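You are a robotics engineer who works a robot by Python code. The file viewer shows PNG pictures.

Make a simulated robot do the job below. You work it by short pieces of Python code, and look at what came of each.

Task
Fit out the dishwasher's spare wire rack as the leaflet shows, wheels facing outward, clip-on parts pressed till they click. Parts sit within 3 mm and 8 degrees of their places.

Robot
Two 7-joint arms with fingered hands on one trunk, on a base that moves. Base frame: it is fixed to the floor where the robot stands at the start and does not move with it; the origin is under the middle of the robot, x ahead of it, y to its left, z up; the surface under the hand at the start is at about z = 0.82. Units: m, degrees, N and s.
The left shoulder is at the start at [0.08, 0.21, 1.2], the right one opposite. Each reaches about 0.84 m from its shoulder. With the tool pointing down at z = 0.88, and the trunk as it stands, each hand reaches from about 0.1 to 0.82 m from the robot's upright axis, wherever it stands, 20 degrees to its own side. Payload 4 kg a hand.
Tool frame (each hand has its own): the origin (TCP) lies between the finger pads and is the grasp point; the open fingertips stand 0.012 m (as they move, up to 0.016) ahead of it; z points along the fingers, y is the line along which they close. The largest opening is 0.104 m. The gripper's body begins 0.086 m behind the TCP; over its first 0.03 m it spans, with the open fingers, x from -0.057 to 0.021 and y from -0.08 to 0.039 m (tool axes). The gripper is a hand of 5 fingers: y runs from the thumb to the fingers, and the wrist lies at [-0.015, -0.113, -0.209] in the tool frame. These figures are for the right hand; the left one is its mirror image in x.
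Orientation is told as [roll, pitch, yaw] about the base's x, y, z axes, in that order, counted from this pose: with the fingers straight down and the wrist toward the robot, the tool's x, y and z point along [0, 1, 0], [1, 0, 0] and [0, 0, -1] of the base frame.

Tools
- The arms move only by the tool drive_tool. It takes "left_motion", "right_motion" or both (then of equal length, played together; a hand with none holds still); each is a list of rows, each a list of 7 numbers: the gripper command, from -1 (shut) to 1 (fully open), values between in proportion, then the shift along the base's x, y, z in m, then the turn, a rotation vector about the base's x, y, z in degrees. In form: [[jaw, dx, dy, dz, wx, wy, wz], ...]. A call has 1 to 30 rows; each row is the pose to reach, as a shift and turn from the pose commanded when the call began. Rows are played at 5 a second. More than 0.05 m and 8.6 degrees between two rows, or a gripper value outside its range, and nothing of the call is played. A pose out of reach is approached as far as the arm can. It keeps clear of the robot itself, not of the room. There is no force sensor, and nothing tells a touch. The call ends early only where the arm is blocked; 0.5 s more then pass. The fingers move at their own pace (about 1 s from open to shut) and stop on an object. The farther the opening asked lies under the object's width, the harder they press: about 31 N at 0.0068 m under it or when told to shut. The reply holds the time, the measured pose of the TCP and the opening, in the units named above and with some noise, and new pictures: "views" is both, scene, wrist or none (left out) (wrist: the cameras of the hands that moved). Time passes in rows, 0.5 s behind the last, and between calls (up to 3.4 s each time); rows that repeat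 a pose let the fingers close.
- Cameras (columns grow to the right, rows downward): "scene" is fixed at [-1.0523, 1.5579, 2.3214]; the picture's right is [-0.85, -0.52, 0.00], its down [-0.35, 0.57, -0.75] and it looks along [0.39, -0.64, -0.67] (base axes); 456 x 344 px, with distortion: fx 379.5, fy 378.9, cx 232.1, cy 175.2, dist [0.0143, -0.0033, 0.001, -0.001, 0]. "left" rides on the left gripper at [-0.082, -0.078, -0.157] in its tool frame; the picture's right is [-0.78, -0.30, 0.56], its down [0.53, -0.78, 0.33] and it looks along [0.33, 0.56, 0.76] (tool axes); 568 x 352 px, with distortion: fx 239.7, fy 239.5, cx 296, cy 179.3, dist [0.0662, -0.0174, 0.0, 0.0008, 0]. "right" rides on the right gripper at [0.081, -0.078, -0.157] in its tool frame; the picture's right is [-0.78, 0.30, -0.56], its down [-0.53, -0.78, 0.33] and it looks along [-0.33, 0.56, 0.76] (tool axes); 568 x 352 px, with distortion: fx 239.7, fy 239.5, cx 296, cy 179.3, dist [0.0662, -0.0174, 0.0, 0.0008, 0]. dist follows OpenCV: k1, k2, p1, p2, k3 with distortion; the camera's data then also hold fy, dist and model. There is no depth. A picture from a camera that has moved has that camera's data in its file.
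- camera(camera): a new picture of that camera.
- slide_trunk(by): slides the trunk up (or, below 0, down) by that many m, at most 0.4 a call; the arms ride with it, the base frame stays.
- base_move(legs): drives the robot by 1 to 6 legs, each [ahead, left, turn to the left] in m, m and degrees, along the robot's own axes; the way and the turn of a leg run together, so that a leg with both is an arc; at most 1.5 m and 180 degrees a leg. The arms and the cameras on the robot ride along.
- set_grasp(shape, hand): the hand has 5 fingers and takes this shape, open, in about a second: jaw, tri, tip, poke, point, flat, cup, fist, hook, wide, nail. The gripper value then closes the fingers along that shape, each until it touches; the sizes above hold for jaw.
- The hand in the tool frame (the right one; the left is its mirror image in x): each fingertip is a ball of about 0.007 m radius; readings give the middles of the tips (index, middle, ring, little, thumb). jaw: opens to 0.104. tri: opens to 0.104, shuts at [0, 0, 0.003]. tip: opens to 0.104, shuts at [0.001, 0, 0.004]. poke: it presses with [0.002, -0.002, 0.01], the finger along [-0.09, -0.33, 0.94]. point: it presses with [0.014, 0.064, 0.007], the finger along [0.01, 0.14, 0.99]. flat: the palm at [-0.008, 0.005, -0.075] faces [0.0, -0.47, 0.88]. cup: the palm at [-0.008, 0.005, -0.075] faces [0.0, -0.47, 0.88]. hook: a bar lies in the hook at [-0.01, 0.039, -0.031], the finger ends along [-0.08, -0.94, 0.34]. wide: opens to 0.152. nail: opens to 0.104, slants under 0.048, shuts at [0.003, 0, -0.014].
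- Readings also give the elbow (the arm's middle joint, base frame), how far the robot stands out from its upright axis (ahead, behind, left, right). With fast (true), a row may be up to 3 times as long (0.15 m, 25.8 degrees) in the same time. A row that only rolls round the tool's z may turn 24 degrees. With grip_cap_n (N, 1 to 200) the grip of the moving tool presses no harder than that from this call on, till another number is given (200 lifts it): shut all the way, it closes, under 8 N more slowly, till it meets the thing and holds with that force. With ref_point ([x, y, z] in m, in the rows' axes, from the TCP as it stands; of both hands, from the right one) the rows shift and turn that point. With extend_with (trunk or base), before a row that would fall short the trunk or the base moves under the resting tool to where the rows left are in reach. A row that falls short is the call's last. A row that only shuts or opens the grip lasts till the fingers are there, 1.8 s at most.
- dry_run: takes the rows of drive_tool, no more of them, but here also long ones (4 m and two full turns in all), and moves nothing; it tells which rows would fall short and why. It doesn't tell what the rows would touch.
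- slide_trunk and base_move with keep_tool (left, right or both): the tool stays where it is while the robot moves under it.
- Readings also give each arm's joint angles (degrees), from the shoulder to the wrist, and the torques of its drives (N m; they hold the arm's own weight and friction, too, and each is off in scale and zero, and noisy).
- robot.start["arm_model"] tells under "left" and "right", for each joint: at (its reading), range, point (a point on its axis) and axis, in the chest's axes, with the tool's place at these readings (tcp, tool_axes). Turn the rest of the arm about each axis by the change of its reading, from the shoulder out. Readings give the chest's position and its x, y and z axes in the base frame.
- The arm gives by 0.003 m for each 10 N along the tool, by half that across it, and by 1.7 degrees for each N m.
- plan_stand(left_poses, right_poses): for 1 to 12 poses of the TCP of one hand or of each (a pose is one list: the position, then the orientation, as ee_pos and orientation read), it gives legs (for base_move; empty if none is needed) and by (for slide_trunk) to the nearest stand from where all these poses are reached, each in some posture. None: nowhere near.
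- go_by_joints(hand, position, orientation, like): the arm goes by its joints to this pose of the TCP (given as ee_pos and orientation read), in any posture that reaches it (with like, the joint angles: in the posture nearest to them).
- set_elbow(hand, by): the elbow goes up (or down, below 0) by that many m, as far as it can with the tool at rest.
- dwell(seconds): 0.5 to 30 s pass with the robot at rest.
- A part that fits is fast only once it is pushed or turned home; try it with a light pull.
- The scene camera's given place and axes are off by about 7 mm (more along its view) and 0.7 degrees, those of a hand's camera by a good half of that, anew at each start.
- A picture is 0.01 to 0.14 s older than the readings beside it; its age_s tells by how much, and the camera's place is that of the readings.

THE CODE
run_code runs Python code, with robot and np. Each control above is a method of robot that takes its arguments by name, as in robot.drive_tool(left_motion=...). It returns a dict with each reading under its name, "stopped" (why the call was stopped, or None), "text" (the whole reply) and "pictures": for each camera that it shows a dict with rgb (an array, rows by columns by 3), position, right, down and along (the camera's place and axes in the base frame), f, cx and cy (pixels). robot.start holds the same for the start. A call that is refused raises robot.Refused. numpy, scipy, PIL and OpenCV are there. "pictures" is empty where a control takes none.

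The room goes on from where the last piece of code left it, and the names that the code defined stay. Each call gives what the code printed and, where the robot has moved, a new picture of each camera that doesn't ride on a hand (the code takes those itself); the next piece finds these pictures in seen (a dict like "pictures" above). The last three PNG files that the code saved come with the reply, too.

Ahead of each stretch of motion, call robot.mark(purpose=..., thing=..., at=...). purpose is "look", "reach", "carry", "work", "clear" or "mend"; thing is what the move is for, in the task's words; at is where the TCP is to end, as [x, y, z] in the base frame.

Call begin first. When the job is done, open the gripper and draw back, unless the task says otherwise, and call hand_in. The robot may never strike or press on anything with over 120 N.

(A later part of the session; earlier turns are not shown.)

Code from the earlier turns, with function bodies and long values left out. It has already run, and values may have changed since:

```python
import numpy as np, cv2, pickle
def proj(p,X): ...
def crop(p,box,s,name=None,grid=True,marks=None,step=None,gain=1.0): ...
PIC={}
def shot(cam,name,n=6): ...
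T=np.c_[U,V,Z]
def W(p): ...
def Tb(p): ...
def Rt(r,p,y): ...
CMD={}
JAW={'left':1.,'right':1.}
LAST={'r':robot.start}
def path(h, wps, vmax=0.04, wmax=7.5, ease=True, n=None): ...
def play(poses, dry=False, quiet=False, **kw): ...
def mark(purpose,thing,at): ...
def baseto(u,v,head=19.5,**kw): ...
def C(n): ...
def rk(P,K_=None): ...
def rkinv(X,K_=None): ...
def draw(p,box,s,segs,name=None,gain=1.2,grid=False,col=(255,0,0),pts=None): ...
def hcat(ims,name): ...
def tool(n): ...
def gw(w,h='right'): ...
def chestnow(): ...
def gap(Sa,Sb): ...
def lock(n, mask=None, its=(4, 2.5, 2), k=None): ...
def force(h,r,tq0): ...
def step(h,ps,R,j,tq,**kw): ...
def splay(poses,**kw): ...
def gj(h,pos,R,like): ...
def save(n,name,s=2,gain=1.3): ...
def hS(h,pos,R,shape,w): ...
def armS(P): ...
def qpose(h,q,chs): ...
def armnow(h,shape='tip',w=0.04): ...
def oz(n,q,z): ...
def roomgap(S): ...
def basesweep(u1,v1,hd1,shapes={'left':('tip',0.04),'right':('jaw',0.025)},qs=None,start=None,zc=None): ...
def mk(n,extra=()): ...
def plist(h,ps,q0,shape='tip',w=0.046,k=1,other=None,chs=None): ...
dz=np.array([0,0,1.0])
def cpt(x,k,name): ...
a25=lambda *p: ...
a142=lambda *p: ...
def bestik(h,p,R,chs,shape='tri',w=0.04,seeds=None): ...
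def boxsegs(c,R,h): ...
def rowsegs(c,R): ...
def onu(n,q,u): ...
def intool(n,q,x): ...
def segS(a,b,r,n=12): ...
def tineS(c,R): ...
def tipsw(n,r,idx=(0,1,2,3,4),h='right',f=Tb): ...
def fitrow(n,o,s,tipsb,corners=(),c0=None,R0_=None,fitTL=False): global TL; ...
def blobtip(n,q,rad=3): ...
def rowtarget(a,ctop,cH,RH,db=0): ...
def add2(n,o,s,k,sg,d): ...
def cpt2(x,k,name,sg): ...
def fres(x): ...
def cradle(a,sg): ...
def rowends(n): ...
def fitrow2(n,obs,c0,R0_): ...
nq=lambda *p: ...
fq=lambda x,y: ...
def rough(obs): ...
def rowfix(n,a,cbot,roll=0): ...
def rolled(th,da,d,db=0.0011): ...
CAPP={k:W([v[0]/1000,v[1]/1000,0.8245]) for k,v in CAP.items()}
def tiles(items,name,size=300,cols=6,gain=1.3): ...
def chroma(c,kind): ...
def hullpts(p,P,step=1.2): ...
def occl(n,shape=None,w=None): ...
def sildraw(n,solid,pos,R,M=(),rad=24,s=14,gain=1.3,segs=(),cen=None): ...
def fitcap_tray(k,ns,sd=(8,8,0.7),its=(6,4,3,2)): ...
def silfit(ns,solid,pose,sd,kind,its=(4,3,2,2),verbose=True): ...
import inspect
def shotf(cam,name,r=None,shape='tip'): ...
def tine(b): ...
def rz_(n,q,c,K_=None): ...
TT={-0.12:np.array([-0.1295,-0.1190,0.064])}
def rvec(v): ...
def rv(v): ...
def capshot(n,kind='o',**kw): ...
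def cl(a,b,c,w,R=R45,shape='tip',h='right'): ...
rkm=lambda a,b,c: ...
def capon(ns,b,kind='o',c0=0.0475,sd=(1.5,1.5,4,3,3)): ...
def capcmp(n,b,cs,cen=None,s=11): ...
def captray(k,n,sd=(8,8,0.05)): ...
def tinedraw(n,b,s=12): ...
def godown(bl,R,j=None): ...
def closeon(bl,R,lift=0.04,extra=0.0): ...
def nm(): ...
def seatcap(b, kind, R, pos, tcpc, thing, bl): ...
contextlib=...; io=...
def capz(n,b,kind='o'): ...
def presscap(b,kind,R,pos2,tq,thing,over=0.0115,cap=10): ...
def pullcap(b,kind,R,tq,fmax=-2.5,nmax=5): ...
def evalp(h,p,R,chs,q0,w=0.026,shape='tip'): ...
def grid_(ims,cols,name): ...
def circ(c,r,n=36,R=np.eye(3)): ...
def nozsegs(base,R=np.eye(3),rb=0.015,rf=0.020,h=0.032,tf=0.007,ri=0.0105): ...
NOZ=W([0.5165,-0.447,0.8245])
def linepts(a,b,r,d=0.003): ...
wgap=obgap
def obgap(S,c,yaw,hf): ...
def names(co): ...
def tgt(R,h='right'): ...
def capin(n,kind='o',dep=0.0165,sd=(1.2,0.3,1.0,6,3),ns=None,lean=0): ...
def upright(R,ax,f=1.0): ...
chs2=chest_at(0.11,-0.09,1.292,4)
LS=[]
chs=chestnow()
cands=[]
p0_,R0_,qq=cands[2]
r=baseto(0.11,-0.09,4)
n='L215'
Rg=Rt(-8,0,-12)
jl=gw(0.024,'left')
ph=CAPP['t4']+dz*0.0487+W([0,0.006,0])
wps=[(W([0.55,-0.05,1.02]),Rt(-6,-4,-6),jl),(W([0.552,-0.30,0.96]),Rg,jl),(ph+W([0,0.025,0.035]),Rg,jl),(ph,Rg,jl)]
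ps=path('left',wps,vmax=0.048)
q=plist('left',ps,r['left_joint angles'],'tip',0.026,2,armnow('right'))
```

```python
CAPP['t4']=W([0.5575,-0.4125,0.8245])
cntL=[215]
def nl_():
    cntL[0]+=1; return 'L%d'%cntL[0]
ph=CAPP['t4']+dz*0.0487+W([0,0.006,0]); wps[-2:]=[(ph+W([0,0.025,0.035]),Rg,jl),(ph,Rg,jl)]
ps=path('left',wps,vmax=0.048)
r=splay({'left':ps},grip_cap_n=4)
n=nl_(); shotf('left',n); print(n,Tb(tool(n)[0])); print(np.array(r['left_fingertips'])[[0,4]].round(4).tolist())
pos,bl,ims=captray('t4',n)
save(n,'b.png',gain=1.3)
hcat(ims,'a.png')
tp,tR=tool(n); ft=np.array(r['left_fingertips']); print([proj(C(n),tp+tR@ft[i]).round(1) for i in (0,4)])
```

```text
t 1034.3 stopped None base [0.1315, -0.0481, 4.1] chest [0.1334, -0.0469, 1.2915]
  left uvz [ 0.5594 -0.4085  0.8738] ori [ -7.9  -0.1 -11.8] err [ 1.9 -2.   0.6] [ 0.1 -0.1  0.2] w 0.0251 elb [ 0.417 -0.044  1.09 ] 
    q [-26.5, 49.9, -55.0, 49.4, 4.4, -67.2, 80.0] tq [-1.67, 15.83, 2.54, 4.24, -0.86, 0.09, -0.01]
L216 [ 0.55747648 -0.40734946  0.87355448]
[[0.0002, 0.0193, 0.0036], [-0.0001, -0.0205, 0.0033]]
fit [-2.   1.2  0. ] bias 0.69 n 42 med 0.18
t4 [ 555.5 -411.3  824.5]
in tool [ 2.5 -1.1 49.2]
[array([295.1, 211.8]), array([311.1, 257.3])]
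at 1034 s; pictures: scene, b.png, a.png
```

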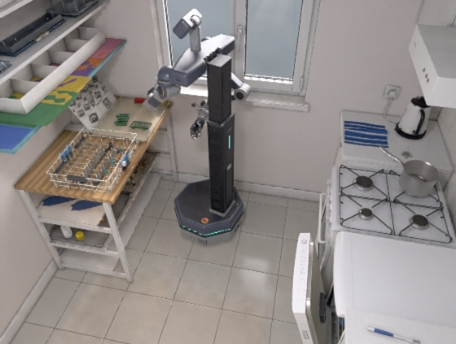

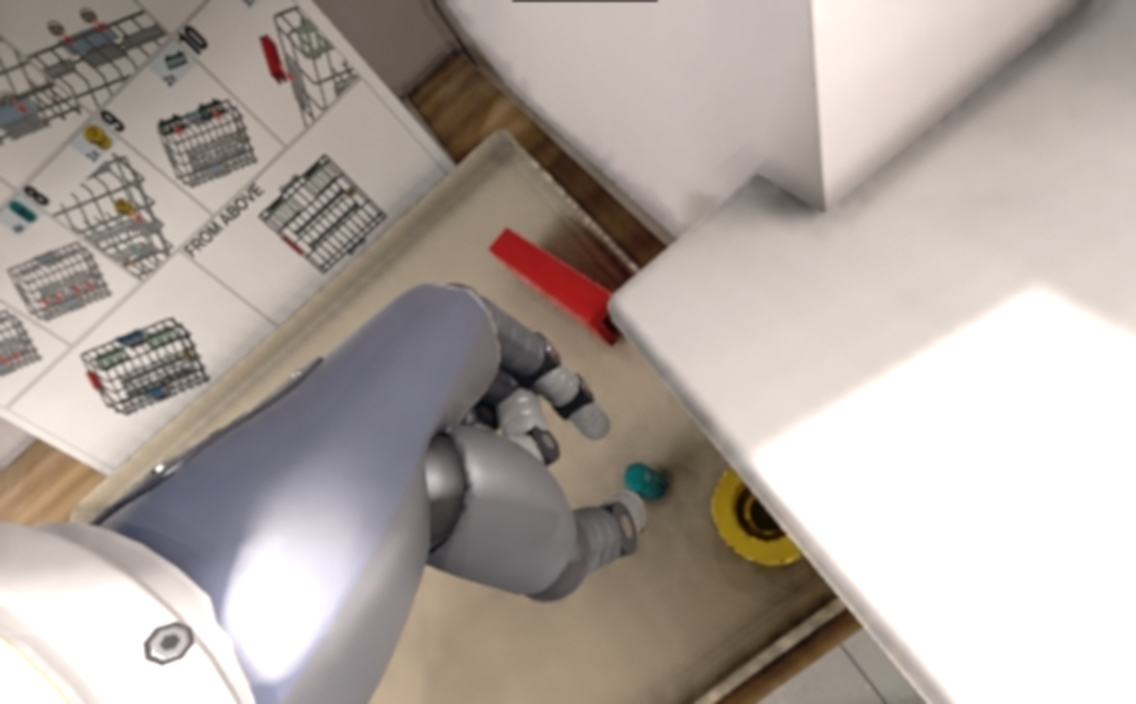

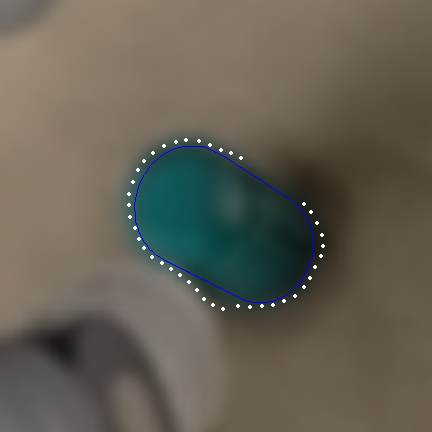

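```python
H='left'
TGT=tgt(Rg,'left'); print(TGT); CAPP['t4']=pos
def godown(bl,R,j=None):
    j=JAW[H] if j is None else j
    p0=CMD[H][0]; d=R@(bl-TGT); pg=p0+d
    lat=d.copy(); lat[2]=0
    r=play({H:[(p0+lat+dz*d[2]*0.35,R,j),(p0+lat+dz*d[2]*0.8,R,j),(pg,R,j)]},quiet=True)
    return pg,r
tq=r['left_joint torques']
pg,r=godown(bl,Rg); print(force('left',r,tq))
n=nl_(); shotf('left',n); print(n,Tb(tool(n)[0])); tipsw(n,r,(0,4),h='left')
pos,bl,ims=captray('t4',n)
print('offset tool',((bl-TGT)*1000).round(1))
hcat(ims+[crop(PIC[n],(275,195,345,265),9,grid=True,gain=1.4)],'a.png')
```

```text
[ 0.00111543 -0.001       0.01855207]
[ 0.1 -0.1 -1. ]
L217 [ 0.55729357 -0.40963991  0.84153484]
[[576.1, -413.8, 837.9], [537.1, -406.0, 838.3]]
fit [ 0.2 -1.   0. ] bias 0.74 n 47 med 0.16
t4 [ 555.8 -412.2  824.5]
in tool [-0.5 -0.9 17.3]
offset tool [-1.6  0.1 -1.3]
at 1035 s; pictures: scene, a.png
```

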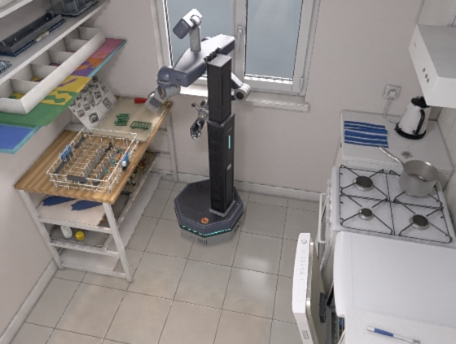

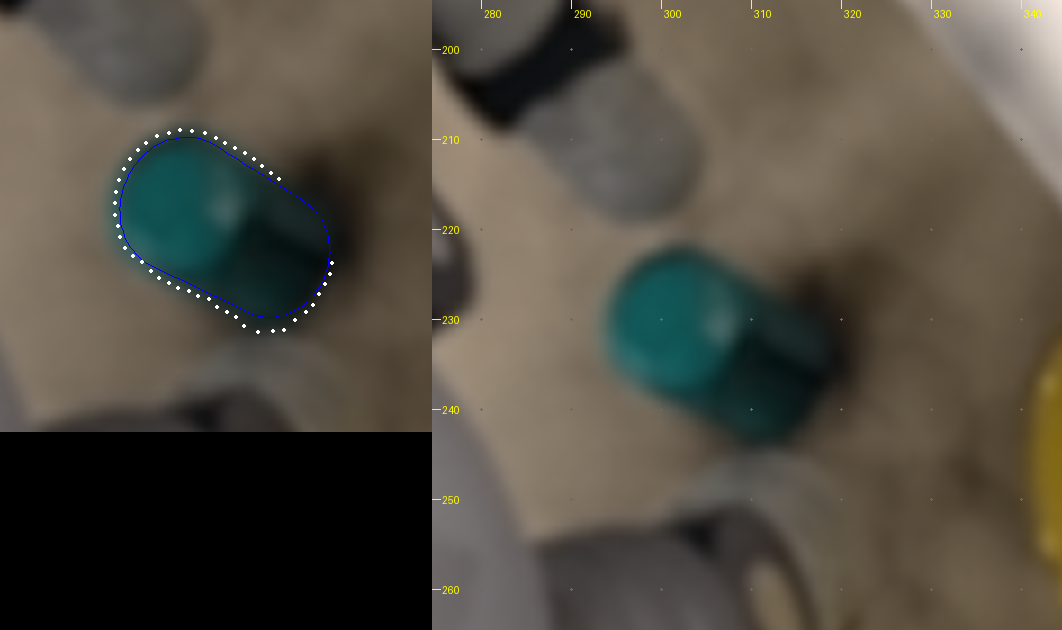

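```python
pt=rk(TT[-0.16]); mark('carry','teal cap',pt+dz*0.002)
pg=CMD['left'][0]+Rg@np.array([-0.0011,0,-0.0007])
r=play({'left':[(pg,Rg,gw(0.020,'left')),(pg,Rg,-1),(pg,Rg,-1),(pg+dz*0.005,Rg,-1),(pg+W([0,0.004,0.02]),Rg,-1),(pg+W([0,0.025,0.042]),Rg,-1)]},grip_cap_n=4,quiet=True)
print(np.array(r['left_fingertips'])[[0,4]].round(4).tolist(), r['left_grip_width'])
n=nl_(); shotf('left',n)
pos,Rcap,bl,ax,ims=capin(n,'t',lean=8,dep=0.0152)
hcat(ims+[crop(PIC[n],(275,195,345,265),9,grid=True,gain=1.4)],'a.png')
```

```text
[[-0.0011, 0.012, 0.0035], [-0.0003, -0.0121, 0.0029]] 0.0105
fit [-1.  -0.   0.1 -0.3  0.7] bias 0.48 n 34 med 0.08
base in tool [ 0.4 -0.3 18.5] axis [-0.135  0.013 -0.991] tilt 0.7  rack base [-131.2 -684.9   47.5] top [-130.9 -685.    69.5]
at 1038 s; pictures: scene, a.png
```

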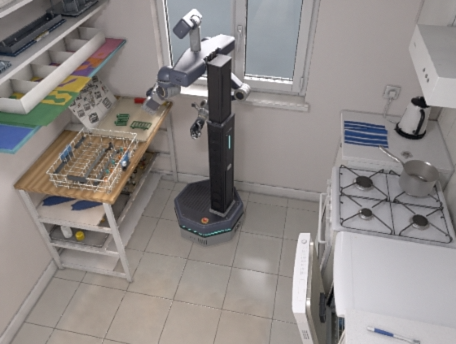

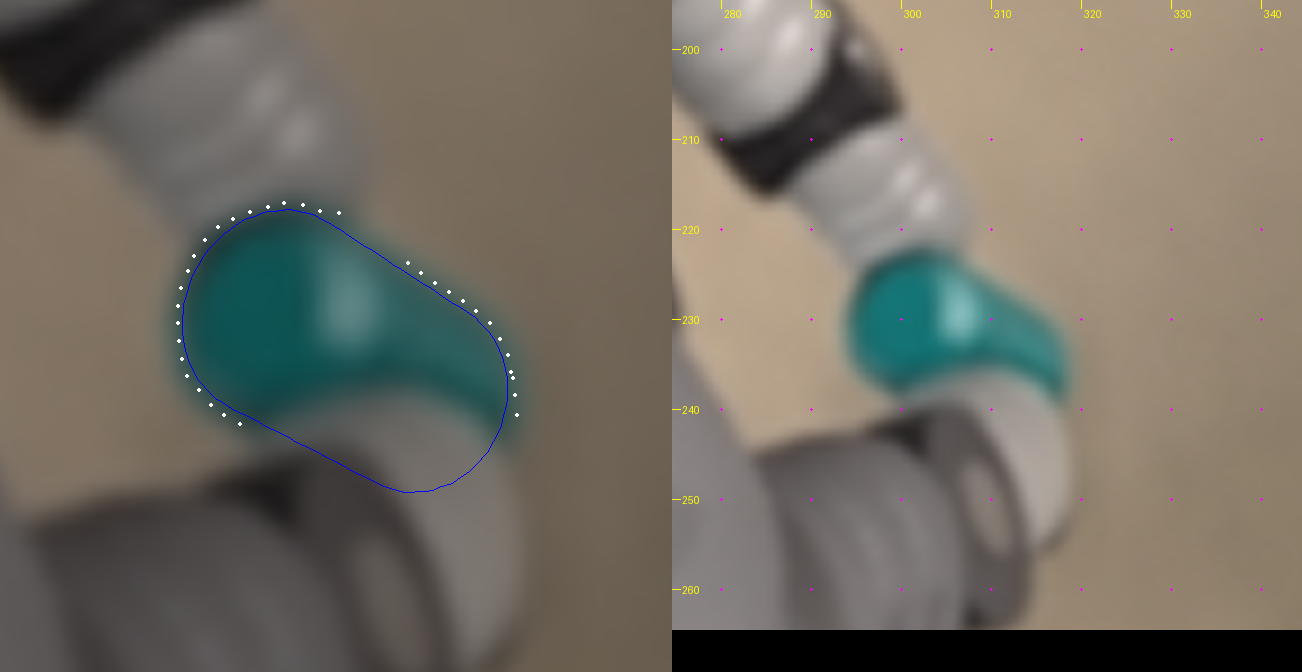

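```python
Rp=Rt(-8,0,-35)
p1=rk(TT[-0.16]+[0,0,0.015])-Rp@bl
pn=CMD['left'][0]
wps=[(pn+W([0,0.06,0.05]),Rg,-1),(W([0.548,-0.08,0.985]),Rt(-8,0,-24),-1),(W([0.542,0.09,0.99]),Rp,-1),(p1+dz*0.035,Rp,-1),(p1+dz*0.012,Rp,-1)]
ps=path('left',wps,vmax=0.047)+[(p1,Rp,-1)]
q=plist('left',ps,r['left_joint angles'],'tip',0.012,3,armnow('right'))
print(wgap(hS('left',p1-dz*0.04,Rp,'tip',0.012),excl=TT[-0.16]))
r=splay({'left':ps},grip_cap_n=3)
print(np.array(r['left_fingertips'])[[0,4]].round(4).tolist())
def capshot(n,kind='o',**kw):
    shotf(H,n); lock(n,mk(n),its=(5,3,2,2)); print('tcp',(rkinv(tool(n)[0])*1000).round(1))
    return capin(n,kind,**kw)
def tinedraw(n,b,s=10):
    bx=(245,195,315,255) if n[0]=='R' else (285,205,365,275)
    return draw(C(n),bx,s,[(rk([TT[b][0],TT[b][1],0.02]),rk(TT[b]))],gain=1.0)
n=nl_(); pos,Rcap,bl,ax,ims=capshot(n,'t',lean=8,dep=0.0152)
hcat(ims+[tinedraw(n,-0.16,9)],'a.png'); save(n,'b.png',gain=1.0)
```

```text
0 [-129. -665.   79.] room 0.062 tab 0.069 rackH 0.361 wireH 10.900 rackA 0.117 oth 0.187 e 0.000 [-17.  46. -57.  64.   4. -74.  76.]
3 [-128. -548.  130.] room 0.183 tab 0.120 rackH 0.272 wireH 29.900 rackA 0.076 oth 0.224 e 0.002 [  9.  33. -62.  96.   3. -84.  59.]
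6 [-129. -419.  156.] room 0.239 tab 0.146 rackH 0.161 wireH 45.700 rackA 0.126 oth 0.259 e 0.004 [ 37.  14. -58. 117.   8. -87.  23.]
9 [-129. -288.  167.] room 0.230 tab 0.157 rackH 0.072 wireH 54.500 rackA 0.144 oth 0.226 e 0.004 [ 59.   6. -42. 123.  28. -96. -16.]
12 [-127. -157.  161.] room 0.232 tab 0.151 rackH 0.036 wireH 51.400 rackA 0.134 oth 0.261 e 0.002 [  74.   14.  -30.  113.   46. -107.  -40.]
14 [-127. -157.  127.] room 0.250 tab 0.117 rackH 0.002 wireH 30.900 rackA 0.126 oth 0.237 e 0.001 [  75.   10.  -30.  110.   42. -102.  -46.]
(np.float64(19.1), 5, [-176.0, -139.0, 112.0])
t 1042.1 stopped None base [0.1315, -0.0481, 4.1] chest [0.1317, -0.0456, 1.2922]
  left uvz [0.5456 0.1382 0.9502] ori [ -8.1   0.1 -34.9] err [ 2.5 -1.1  2.4] [-0.   0.1  0.1] w 0.007 elb [0.236 0.147 0.998] 
    q [93.3, 12.7, -51.7, 110.7, 46.1, -99.4, -42.2] tq [-2.25, 6.71, 1.21, 4.17, 0.58, 0.32, 0.07]
[[-0.0011, 0.012, 0.0035], [-0.0003, -0.0121, 0.0029]]
lock L219 134 med 0.1 [ 0.3 -1.   0.1] [ 0.04 -0.11 -0.06]
tcp [-125.2 -158.7  129.1]
fit [-1.2 -0.1  1.1 -1.1  3.9] bias 0.36 n 37 med 0.17
base in tool [ 0.1 -1.3 19.5] axis [-0.12   0.068 -0.99 ] tilt 4.1  rack base [-127.8 -160.   109.8] top [-126.3 -160.6  131.8]
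at 1042 s; pictures: scene, a.png, b.png
```

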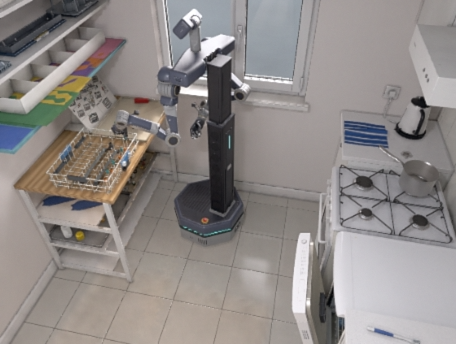

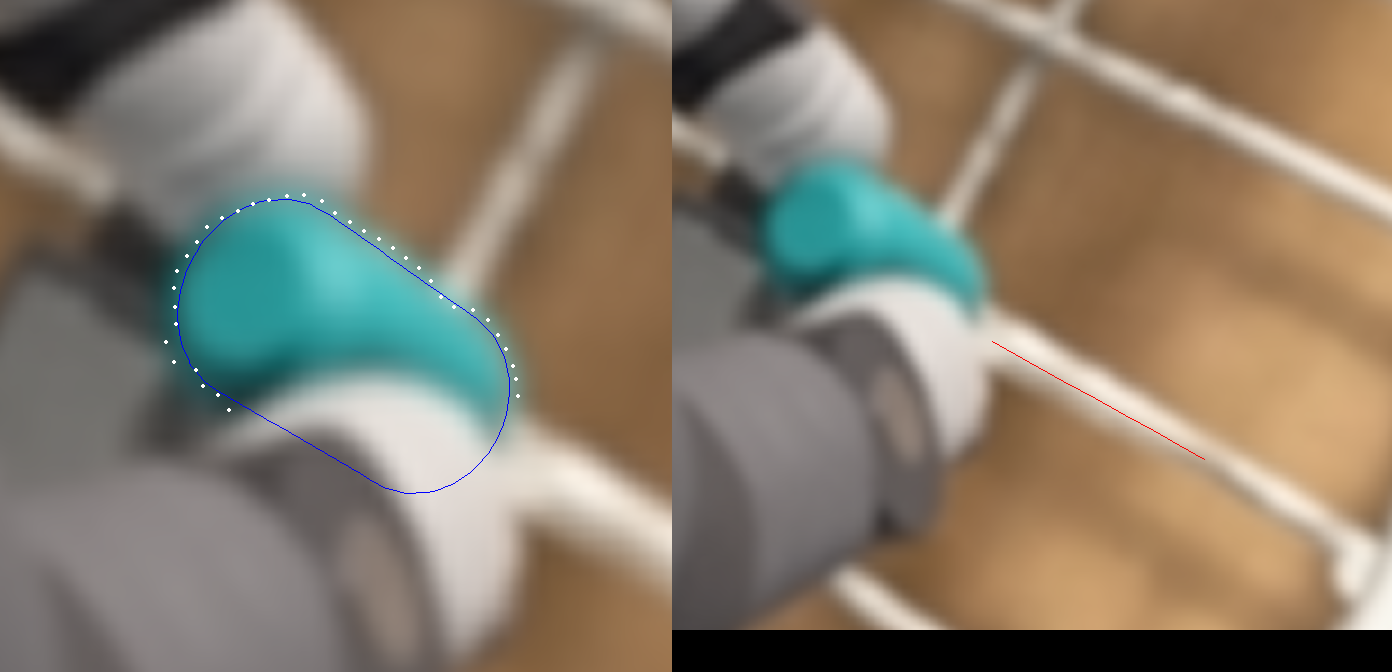

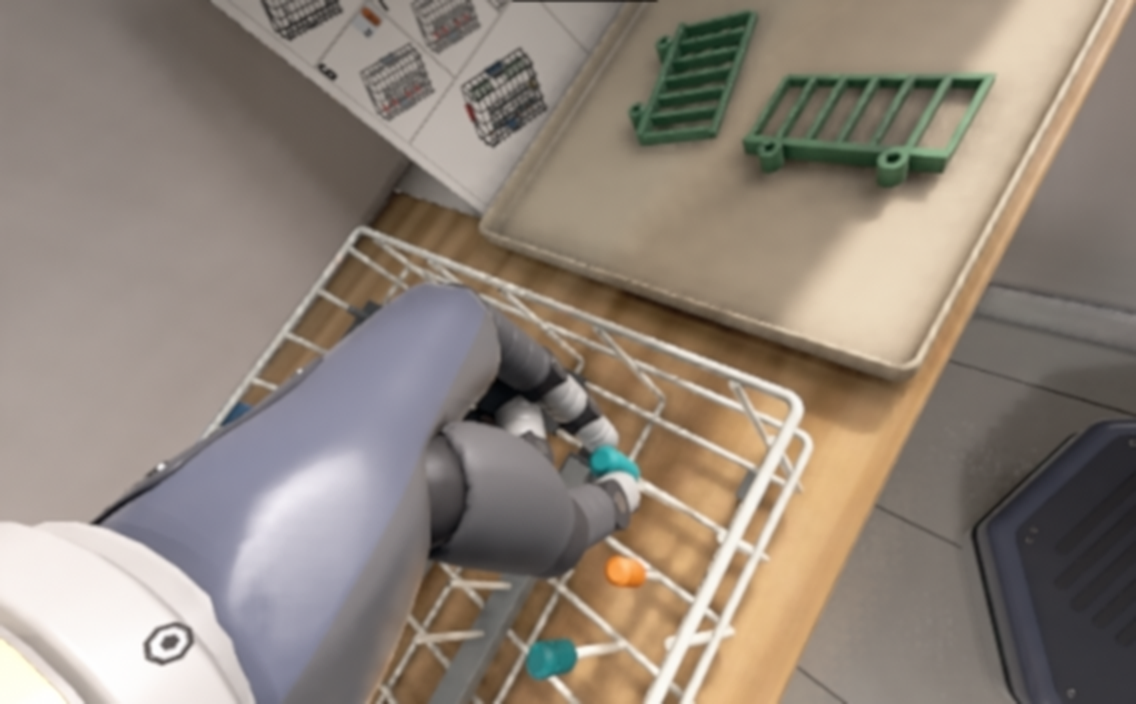

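```python
TT[-0.16]=np.array([-0.1286,-0.1594,0.094])
p=CMD['left'][0]+rv([-0.0012,0.0007,0]); tq=r['left_joint torques']
r=step('left',[p-dz*0.006,p-dz*0.012],Rp,-1,tq)
n=nl_(); pos,Rcap,bl,ax,ims=capshot(n,'t',lean=8,dep=0.0152)
hcat(ims+[tinedraw(n,-0.16,9)],'a.png')
```

```text
cmd [-128.5 -156.7  115.4] act [-126.8 -156.1  116.1] F [-0.1  0.   0.2] w 0.007 0.007 None
lock L220 159 med 0.1 [ 0.4 -1.2  1.1] [ 0.11 -0.06 -0.05]
tcp [-126.3 -157.4  117.2]
fit [-1.3 -0.1  1.  -1.4  2.7] bias 0.28 n 37 med 0.12
base in tool [-0.1 -0.9 19.4] axis [-0.115  0.046 -0.992] tilt 3.1  rack base [-128.8 -159.    98. ] top [-127.6 -159.2  120. ]
at 1043 s; pictures: scene, a.png
```

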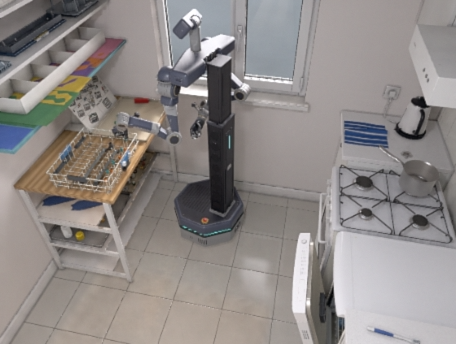

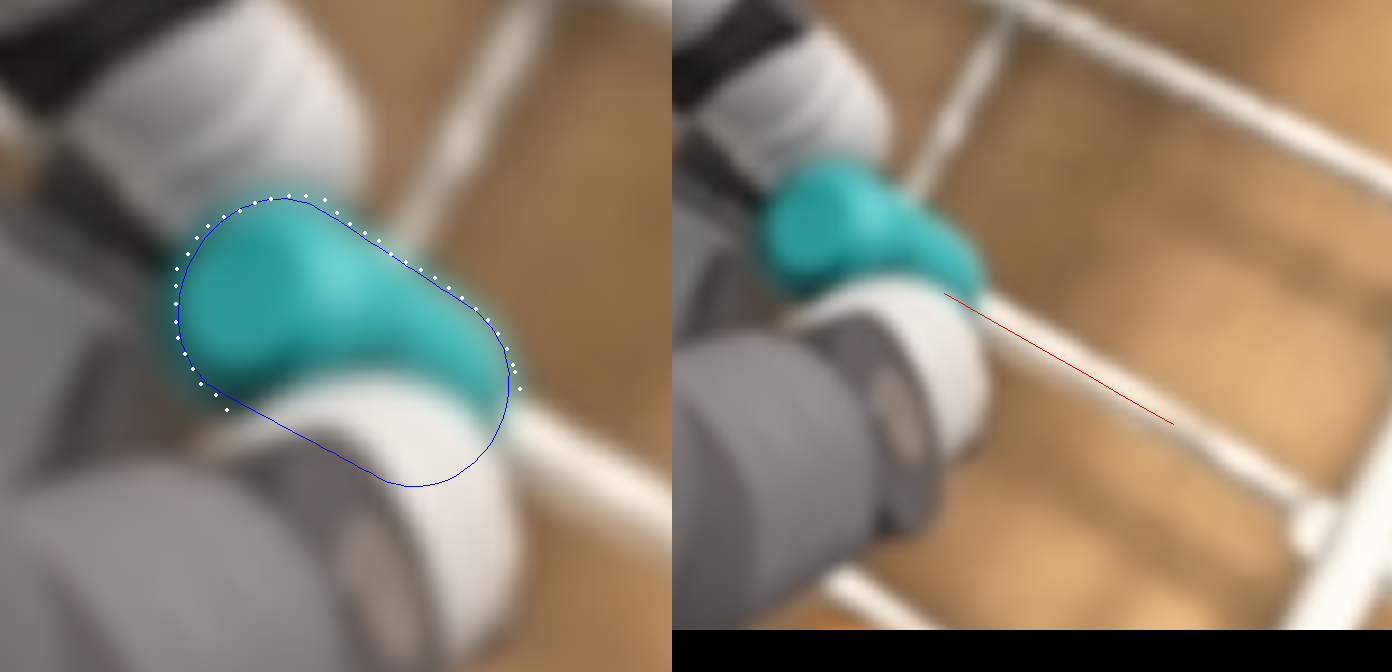

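```python
p=CMD['left'][0]+rv([0,-0.0004,0])
r=step('left',[p-dz*0.004,p-dz*0.008,p-dz*0.012,p-dz*0.015],Rp,-1,tq)
n=nl_(); pos2,Rcap,bl,ax,ims=capshot(n,'t',lean=8,dep=0.0152)
print(np.array(r['left_fingertips'])[[0,4]].round(4).tolist())
hcat(ims+[tinedraw(n,-0.16,9)],'a.png')
```

```text
cmd [-128.5 -157.1  100.4] act [-127.8 -156.3  101.4] F [ 1.1  0.4 -0.8] w 0.007 0.007 None
lock L221 178 med 0.11 [ 1.2 -0.9  0.7] [ 0.09 -0.08  0.09]
tcp [-126.6 -157.3  102.1]
fit [-0.7 -0.2  1.3 -1.7  1.3] bias 0.52 n 37 med 0.13
base in tool [-0.1 -0.6 19.8] axis [-0.111  0.022 -0.994] tilt 2.1  rack base [-128.8 -159.1   82.5] top [-128.  -159.   104.5]
[[-0.0011, 0.012, 0.0035], [-0.0013, -0.012, 0.0031]]
at 1044 s; pictures: scene, a.png
```

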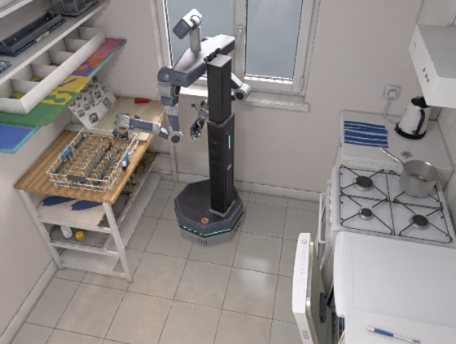

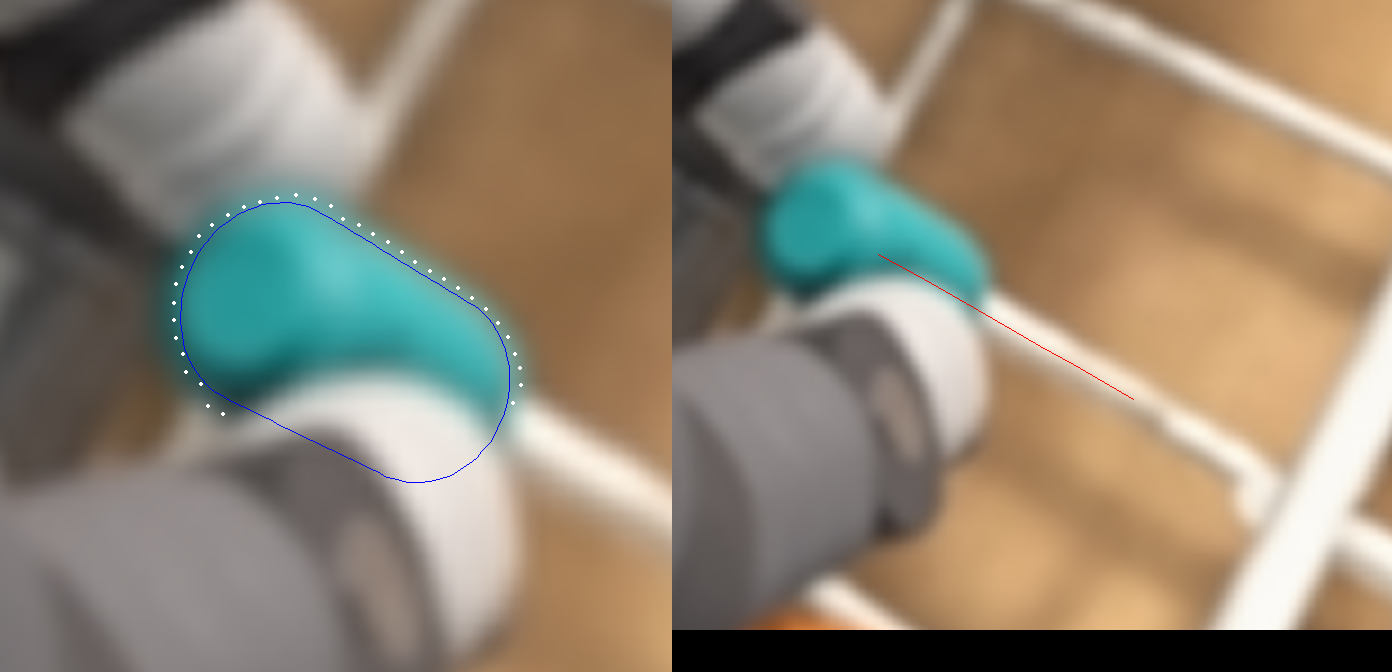

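```python
def capz(n,b,kind='o'):
    shotf(H,n)
    with contextlib.redirect_stdout(io.StringIO()):
        lock(n,mk(n),its=(5,3,2,2))
        pos_,ims=capon([n],b,kind,sd=(0.2,0.2,6,1.5,1.5),c0=TT[b][2]-0.015)
    t_=rkinv(tool(n)[0]); c_=rkinv(pos_)
    print(n,'tcp',(t_*1000).round(1),'cap base',(c_[2]*1000).round(1),'in',((TT[b][2]-c_[2])*1000).round(1),'rel',((t_-c_)[2]*1000).round(1))
    return c_[2],ims
def pulltest(R,tq,fmax=-3.3,nmax=4,cap=3,j=-1):
    p=CMD[H][0]; F=force(H,LAST['r'],tq)[2]
    up=max(0.003,F/1.5*0.001+0.001)
    r=step(H,[p+dz*up*0.6,p+dz*up],R,j,tq,grip_cap_n=cap); p=p+dz*up
    F=force(H,r,tq)[2]; k=0
    while F>fmax and k<nmax:
        s=np.clip((F-fmax+0.7)/1.4*0.001,0.0012,0.0028); p=p+dz*s; k+=1
        r=step(H,[p],R,j,tq); F=force(H,r,tq)[2]
    return F,r
Ru=Rt(0,0,-35); mid=np.array([-0.001,0,0.0033])
p=CMD['left'][0]+Rp@mid-Ru@mid
mark('work','teal cap',p-dz*0.005)
r=play({'left':[(p-dz*0.002,Ru,-1),(p-dz*0.0035,Ru,-1)]},quiet=True); tq=r['left_joint torques']
r=step('left',[p-dz*0.004,p-dz*0.005,p-dz*0.011,p-dz*0.016],Ru,-1,tq,grip_cap_n=10)
ft=np.array(r['left_fingertips']); print(ft[[0,4]].round(4).tolist())
c_,ims=capz(nl_(),-0.16,'t')
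if ft[0,1]-ft[4,1]>0.018 and abs(ft[0,0]-ft[4,0])<0.004:
    F,r=pulltest(Ru,tq,nmax=3); c_,ims2=capz(nl_(),-0.16,'t'); ims+=ims2
hcat(ims,'a.png')
```

```text
cmd [-128.7 -157.4   84.6] act [-128.3 -156.6   90.7] F [ 1.3 -0.7  8.5] w 0.0106 0.0106 None
[[-0.0012, 0.0095, 0.0023], [0.0, -0.0112, 0.0034]]
L222 tcp [-127.5 -158.5   90.5] cap base 78.4 in 15.6 rel 12.1
cmd [-128.7 -157.4   91.2] act [-127.6 -156.6   93. ] F [ 0.2 -0.  -2.7] w 0.0082 0.0082 None
cmd [-128.7 -157.4   92.4] act [-127.6 -156.8   92.6] F [-0.5 -0.3 -3.4] w 0.007 0.007 None
L223 tcp [-127.  -158.3   94. ] cap base 78.7 in 15.3 rel 15.2
at 1048 s; pictures: scene, a.png
```

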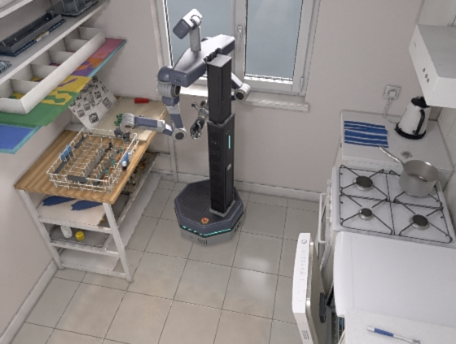

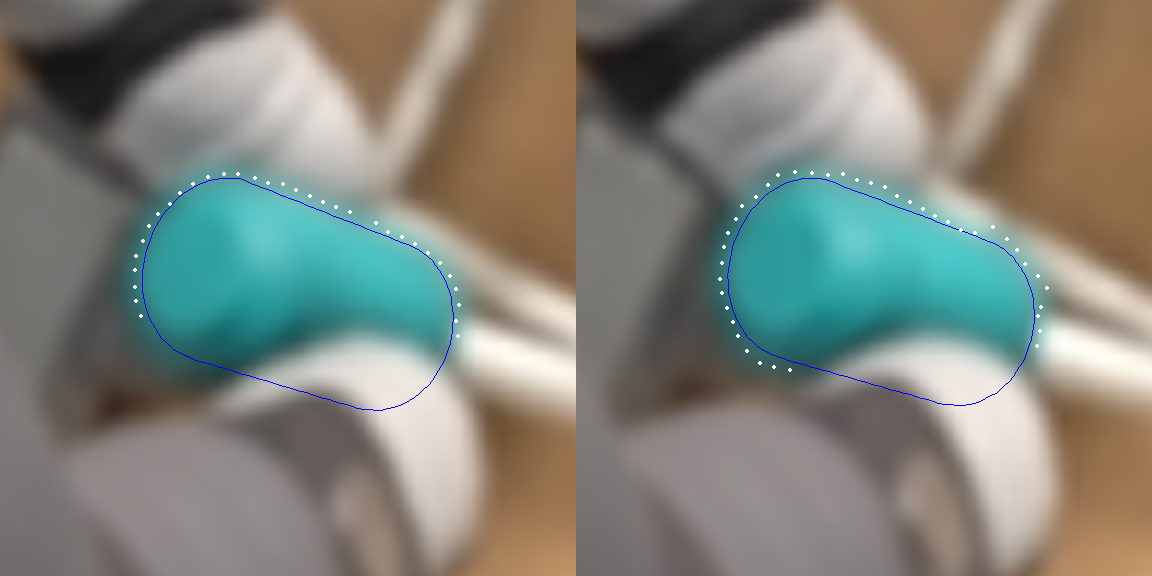

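```python
r=step('left',[CMD['left'][0]+dz*0.0016],Ru,-1,tq)
c_,ims=capz(nl_(),-0.16,'t')
NOZS=np.concatenate([circ([0,0,0],0.014,24)[:-1],circ([0,0,0.023],0.018,24)[:-1],circ([0,0,0.030],0.018,24)[:-1]])
ims=[]
for n_ in ('L216','L217','L218'):
    q=proj(C(n_),NOZ+dz*0.02); q=[int(q[0]),int(q[1])]
    ims.append(draw(C(n_),(q[0]-40,q[1]-40,q[0]+40,q[1]+40),6,nozsegs(NOZ,rb=0.014,rf=0.018,h=0.030,tf=0.007,ri=0.0098),gain=1.3))
grid_(ims,3,'a.png')
# sill edge check
print([oz('L216',q,0.927).round(4) for q in [(305,150),(378,228),(420,300)]])
print([oz('L217',q,0.927).round(4) for q in [(326,196),(345,218)]])
```

```text
cmd [-128.7 -157.4   94. ] act [-128.3 -156.6   94.4] F [ 0.9 -0.2 -6.4] w 0.0066 0.0066 None
L224 tcp [-127.3 -158.3   94.5] cap base 78.7 in 15.3 rel 15.9
[array([ 0.5731, -0.4506,  0.927 ]), array([ 0.5087, -0.4537,  0.927 ]), array([ 0.4784, -0.448 ,  0.927 ])]
[array([ 0.5209, -0.4478,  0.927 ]), array([ 0.5091, -0.4484,  0.927 ])]
at 1048 s; pictures: scene, a.png
```

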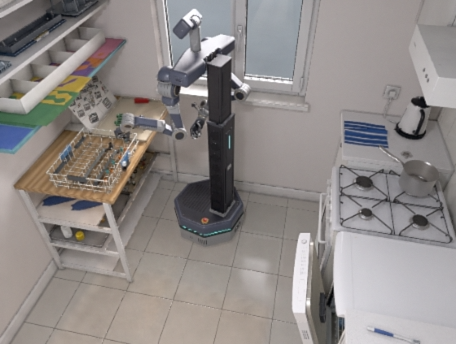

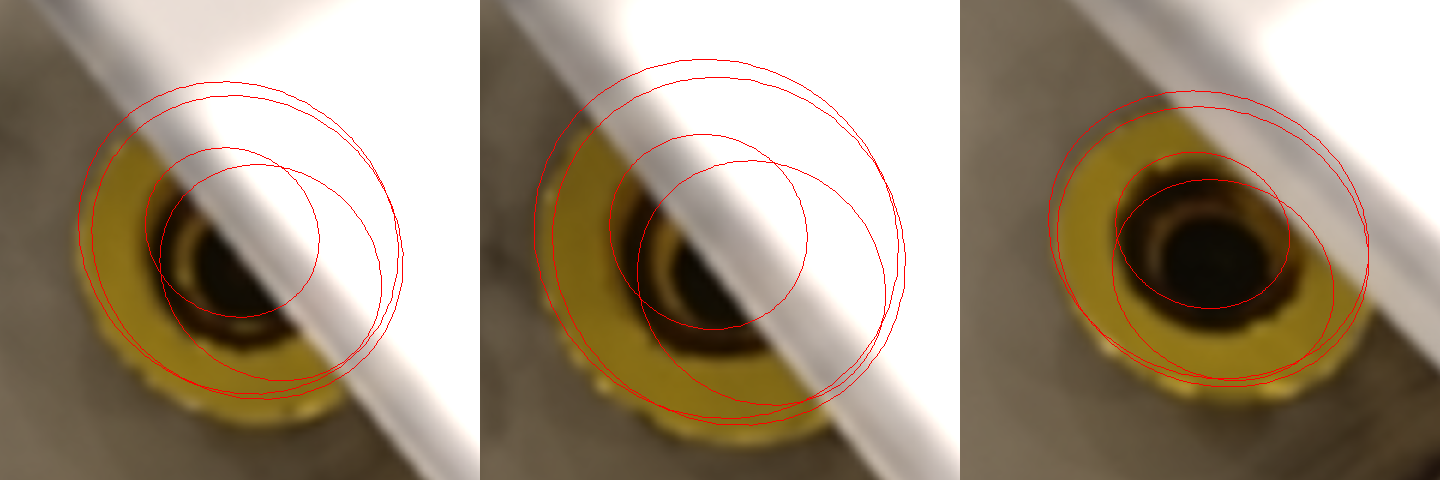

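```python
NOZ=W([0.5138,-0.4475,0.8245])
Rg=Rt(-31,0,0); jn=gw(0.048,'left'); midL=np.array([-0.001,-0.0005,0.0035])
pg=NOZ+dz*0.0262-Rg@midL; print(Tb(pg))
ph=pg+W([0,0.032,0.014])
pb=CMD['left'][0].copy(); pb[2]=rkm(0,0,0)[2]
jl=gw(0.024,'left')
wps=[(pb+dz*0.125,Ru,jl),(pb+dz*0.158+W([0,-0.02,0]),Rt(-3,0,-33),jl),(W([0.53,-0.10,0.975]),Rt(-18,0,-16),gw(0.04,'left')),(W([0.517,-0.31,0.925]),Rt(-30,0,-2),jn),(ph+W([0,0.035,0.022]),Rg,jn),(ph,Rg,jn)]
ps=path('left',wps,vmax=0.048)
q=plist('left',ps,r['left_joint angles'],'tip',0.048,2,armnow('right'))
plist('left',[(ph*(1-f)+pg*f,Rg) for f in (0.5,0.8,1.0)],q,'tip',0.048,1,armnow('right'))
S=hS('left',pg,Rg,'tip',0.048); P_=S[:,:3]@T
i=np.argsort(P_[:,2]-S[:,3])[:8]; print(np.c_[P_[i]*1000,S[i,3]*1000].round(0).tolist())
```

```text
[ 0.5143     -0.4448402   0.85318505]
0 [-129. -157.  118.] room 0.264 tab 0.107 rackH -0.007 wireH 12.300 rackA 0.133 oth 0.209 e 0.001 [ 91.   3. -47. 115.  35. -97. -52.]
2 [-133. -228.  157.] room 0.242 tab 0.147 rackH 0.034 wireH 36.400 rackA 0.151 oth 0.216 e 0.002 [ 83.   4. -52. 123.  33. -98. -29.]
4 [-141. -323.  156.] room 0.252 tab 0.146 rackH 0.082 wireH 32.700 rackA 0.156 oth 0.186 e 0.002 [ 75.  -4. -63. 125.  18. -90. -10.]
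6 [-149. -418.  149.] room 0.266 tab 0.140 rackH 0.145 wireH 26.400 rackA 0.164 oth 0.174 e 0.006 [ 75.  -9. -82. 121.   3. -80.  12.]
8 [-158. -511.  127.] room 0.218 tab 0.118 rackH 0.203 wireH 8.700 rackA 0.198 oth 0.145 e 0.002 [ 75. -21. -92. 110. -13. -67.  24.]
10 [-166. -604.  105.] room 0.127 tab 0.096 rackH 0.264 wireH 0.900 rackA 0.249 oth 0.086 e 0.002 [ 79. -33. -98.  94. -29. -52.  38.]
12 [-172. -688.   60.] room 0.049 tab 0.050 rackH 0.321 wireH -6.800 rackA 0.292 oth 0.043 e 0.004 [  88.  -42. -103.   71.  -47.  -38.   54.]
13 [-172. -708.   47.] room 0.034 tab 0.038 rackH 0.336 wireH -9.300 rackA 0.300 oth 0.037 e 0.001 [  91.  -44. -104.   64.  -53.  -34.   59.]
0 [-173. -724.   40.] room 0.021 tab 0.031 rackH 0.349 wireH -13.500 rackA 0.306 oth 0.035 e 0.001 [  94.  -46. -105.   58.  -59.  -32.   64.]
1 [-173. -734.   36.] room 0.014 tab 0.026 rackH 0.358 wireH -14.600 rackA 0.309 oth 0.035 e 0.001 [  96.  -47. -106.   55.  -62.  -32.   67.]
2 [-173. -740.   33.] room 0.010 tab 0.024 rackH 0.363 wireH -14.600 rackA 0.311 oth 0.035 e 0.001 [  97.  -47. -107.   52.  -64.  -31.   69.]
[[545.0, -448.0, 851.0, 7.0], [483.0, -447.0, 852.0, 7.0], [549.0, -446.0, 856.0, 7.0], [480.0, -443.0, 857.0, 7.0], [553.0, -444.0, 861.0, 8.0], [528.0, -404.0, 863.0, 10.0], [476.0, -439.0, 863.0, 8.0], [521.0, -404.0, 866.0, 9.0]]
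at 1048 s; pictures: none, as the robot has not moved
```

```python
wps=[(pb+dz*0.125,Ru,jl),(pb+dz*0.16+W([0.005,-0.02,0]),Rt(0,0,-31),jl),(W([0.55,-0.06,0.985]),Rt(-2,0,-10),gw(0.04,'left')),(W([0.53,-0.26,0.95]),Rt(-12,0,-3),jn),(ph+W([0.003,0.05,0.035]),Rt(-27,0,0),jn),(ph,Rg,jn)]
ps=path('left',wps,vmax=0.048)
q=plist('left',ps,r['left_joint angles'],'tip',0.048,2,armnow('right'))
q=plist('left',[(ph*(1-f)+pg*f,Rg) for f in (0.5,1.0)],q,'tip',0.048,1,armnow('right'))
print(Tb(np.array(qpose('left',q,chestnow())[2])[3]))
```

```text
0 [-129. -157.  117.] room 0.265 tab 0.106 rackH -0.007 wireH 11.600 rackA 0.133 oth 0.208 e 0.001 [ 91.   3. -47. 115.  35. -96. -53.]
2 [-125. -219.  161.] room 0.234 tab 0.151 rackH 0.037 wireH 43.200 rackA 0.155 oth 0.215 e 0.002 [ 82.   4. -54. 125.  25. -96. -28.]
4 [-126. -308.  163.] room 0.236 tab 0.153 rackH 0.084 wireH 44.100 rackA 0.158 oth 0.219 e 0.004 [ 66.   3. -67. 126.   3. -91.   3.]
6 [-131. -398.  157.] room 0.247 tab 0.147 rackH 0.143 wireH 36.300 rackA 0.129 oth 0.256 e 0.005 [ 39.  15. -67. 119.  -5. -93.  38.]
8 [-143. -485.  142.] room 0.246 tab 0.132 rackH 0.212 wireH 18.700 rackA 0.095 oth 0.219 e 0.002 [ 18.  23. -64. 108.  -6. -92.  60.]
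10 [-154. -572.  122.] room 0.161 tab 0.112 rackH 0.279 wireH 2.800 rackA 0.080 oth 0.181 e 0.002 [  0.  30. -60.  95.  -6. -87.  78.]
12 [-167. -653.   84.] room 0.080 tab 0.075 rackH 0.313 wireH -8.000 rackA 0.087 oth 0.139 e 0.001 [-10.  31. -58.  80. -10. -71.  96.]
14 [-172. -708.   47.] room 0.034 tab 0.038 rackH 0.336 wireH -9.300 rackA 0.104 oth 0.119 e 0.001 [-21.  36. -57.  64. -12. -59. 109.]
0 [-173. -724.   40.] room 0.021 tab 0.031 rackH 0.349 wireH -13.500 rackA 0.115 oth 0.120 e 0.000 [-25.  38. -56.  58. -11. -57. 111.]
1 [-173. -740.   33.] room 0.010 tab 0.024 rackH 0.363 wireH -14.600 rackA 0.130 oth 0.118 e 0.000 [-28.  41. -55.  52. -10. -55. 113.]
[ 0.38703163 -0.02583222  1.05923658]
at 1048 s; pictures: none, as the robot has not moved
```

```python
mark('clear','teal cap',pb+dz*0.125)
r=play({'left':[(pb+dz*0.091,Ru,jl),(pb+dz*0.099,Ru,jl)]},quiet=True)
ps=path('left',wps,vmax=0.048)
mark('reach','nozzle',pg)
r=splay({'left':ps},grip_cap_n=5)
n=nl_(); shotf('left',n); print(n,Tb(tool(n)[0])); print(np.array(r['left_fingertips'])[[0,4]].round(4).tolist())
def noztray(ns,sd=(8,8,0.05),its=(6,4,3,2)):
    c0=NOZ.copy()
    (pos,R),M=silfit(ns,NOZS,lambda x:(c0+W(np.array(x)/1000),np.eye(3)),sd,'y',its)
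    print('nozzle',(Tb(pos)*1000).round(1))
    return pos,[sildraw(m,NOZS,pos,R,M,rad=40,s=8,gain=1.3,segs=nozsegs(pos,rb=0.014,rf=0.018,h=0.030,tf=0.007,ri=0.0098)[2:]) for m in ns]
pos,ims=noztray([n]); hcat(ims,'a.png'); save(n,'b.png',gain=1.3)
```

```text
t 1053.2 stopped None base [0.1315, -0.0481, 4.1] chest [0.132, -0.0481, 1.2914]
  left uvz [ 0.5168 -0.4126  0.8682] ori [-30.6   0.2  -0.2] err [2.5 0.3 1. ] [ 0.4  0.2 -0.2] w 0.048 elb [0.389 0.009 1.044] 
    q [-20.2, 36.1, -57.5, 64.3, -10.7, -59.9, 108.2] tq [-1.76, 13.11, 2.5, 4.78, -0.96, 0.28, 0.03]
L225 [ 0.51597623 -0.41347152  0.86650134]
[[0.0, 0.0302, 0.0034], [-0.0009, -0.0319, 0.0027]]
fit [ 1.2 -0.2 -0. ] bias -0.16 n 77 med 0.5
nozzle [ 515.  -447.7  824.5]
at 1053 s; pictures: scene, a.png, b.png
```

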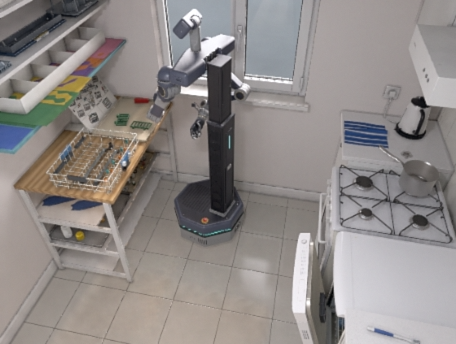

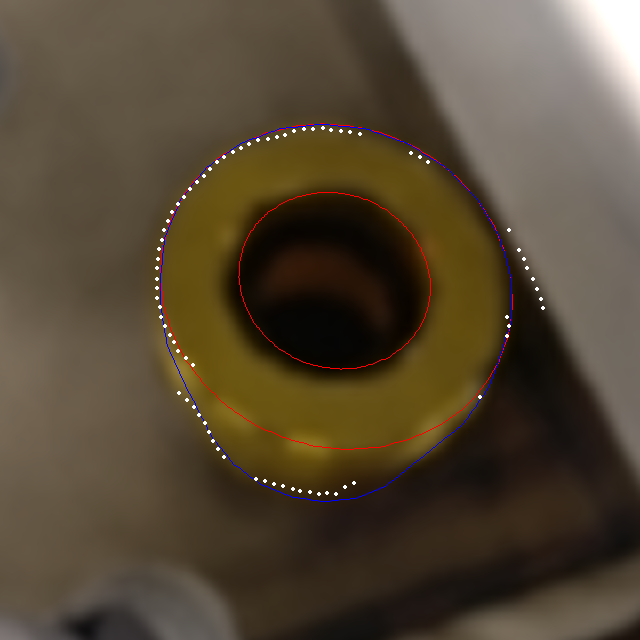

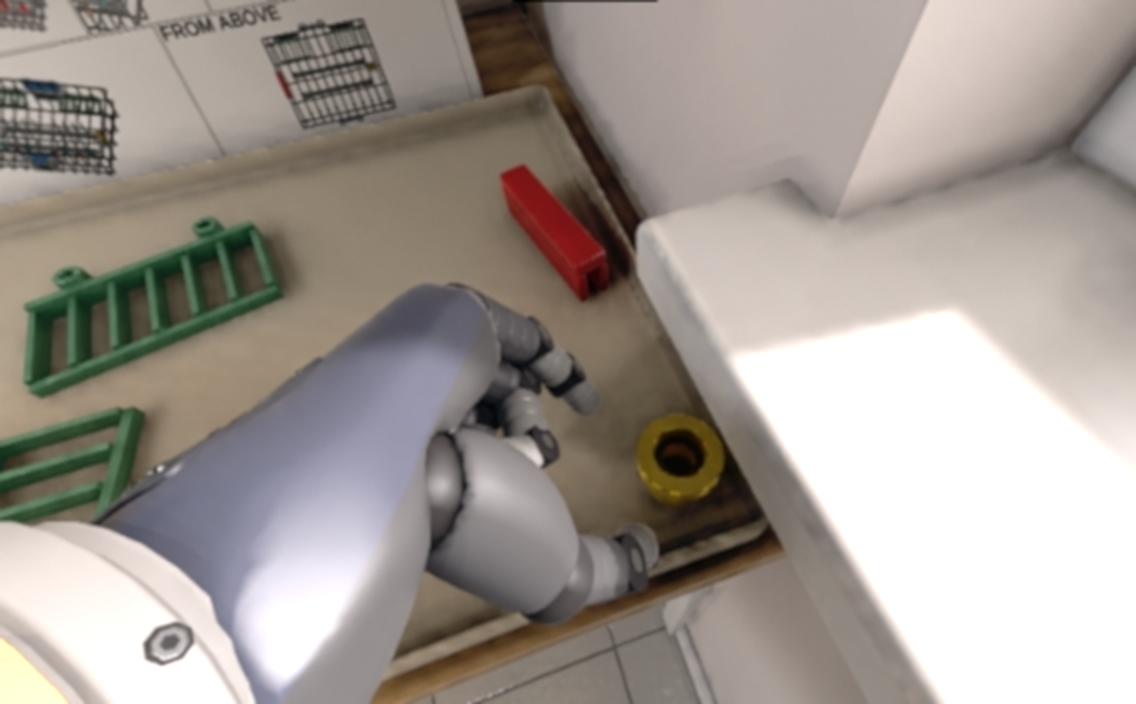

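```python
NOZ=W([0.5145,-0.4473,0.8245])
pg=W([0.5132,-0.4438,0.8538]); p0=CMD['left'][0]; tq=r['left_joint torques']
r=play({'left':[(p0*0.6+pg*0.4-dz*0.002,Rg,jn),(p0*0.2+pg*0.8-dz*0.001,Rg,jn),(pg,Rg,jn)]},quiet=True); print(force('left',r,tq))
n=nl_(); shotf('left',n); print(n,Tb(tool(n)[0])); tipsw(n,r,(0,4),h='left')
pos,ims=noztray([n]); hcat(ims,'a.png'); save(n,'b.png',gain=1.3)
```

```text
[-0.1 -1.2 -1.8]
L226 [ 0.51503187 -0.4436264   0.85375374]
[[545.2, -445.4, 850.7], [483.1, -445.7, 852.0]]
fit [ 1.1  2.1 -0. ] bias -0.97 n 37 med 0.24
nozzle [ 515.6 -445.2  824.5]
at 1054 s; pictures: scene, a.png, b.png
```

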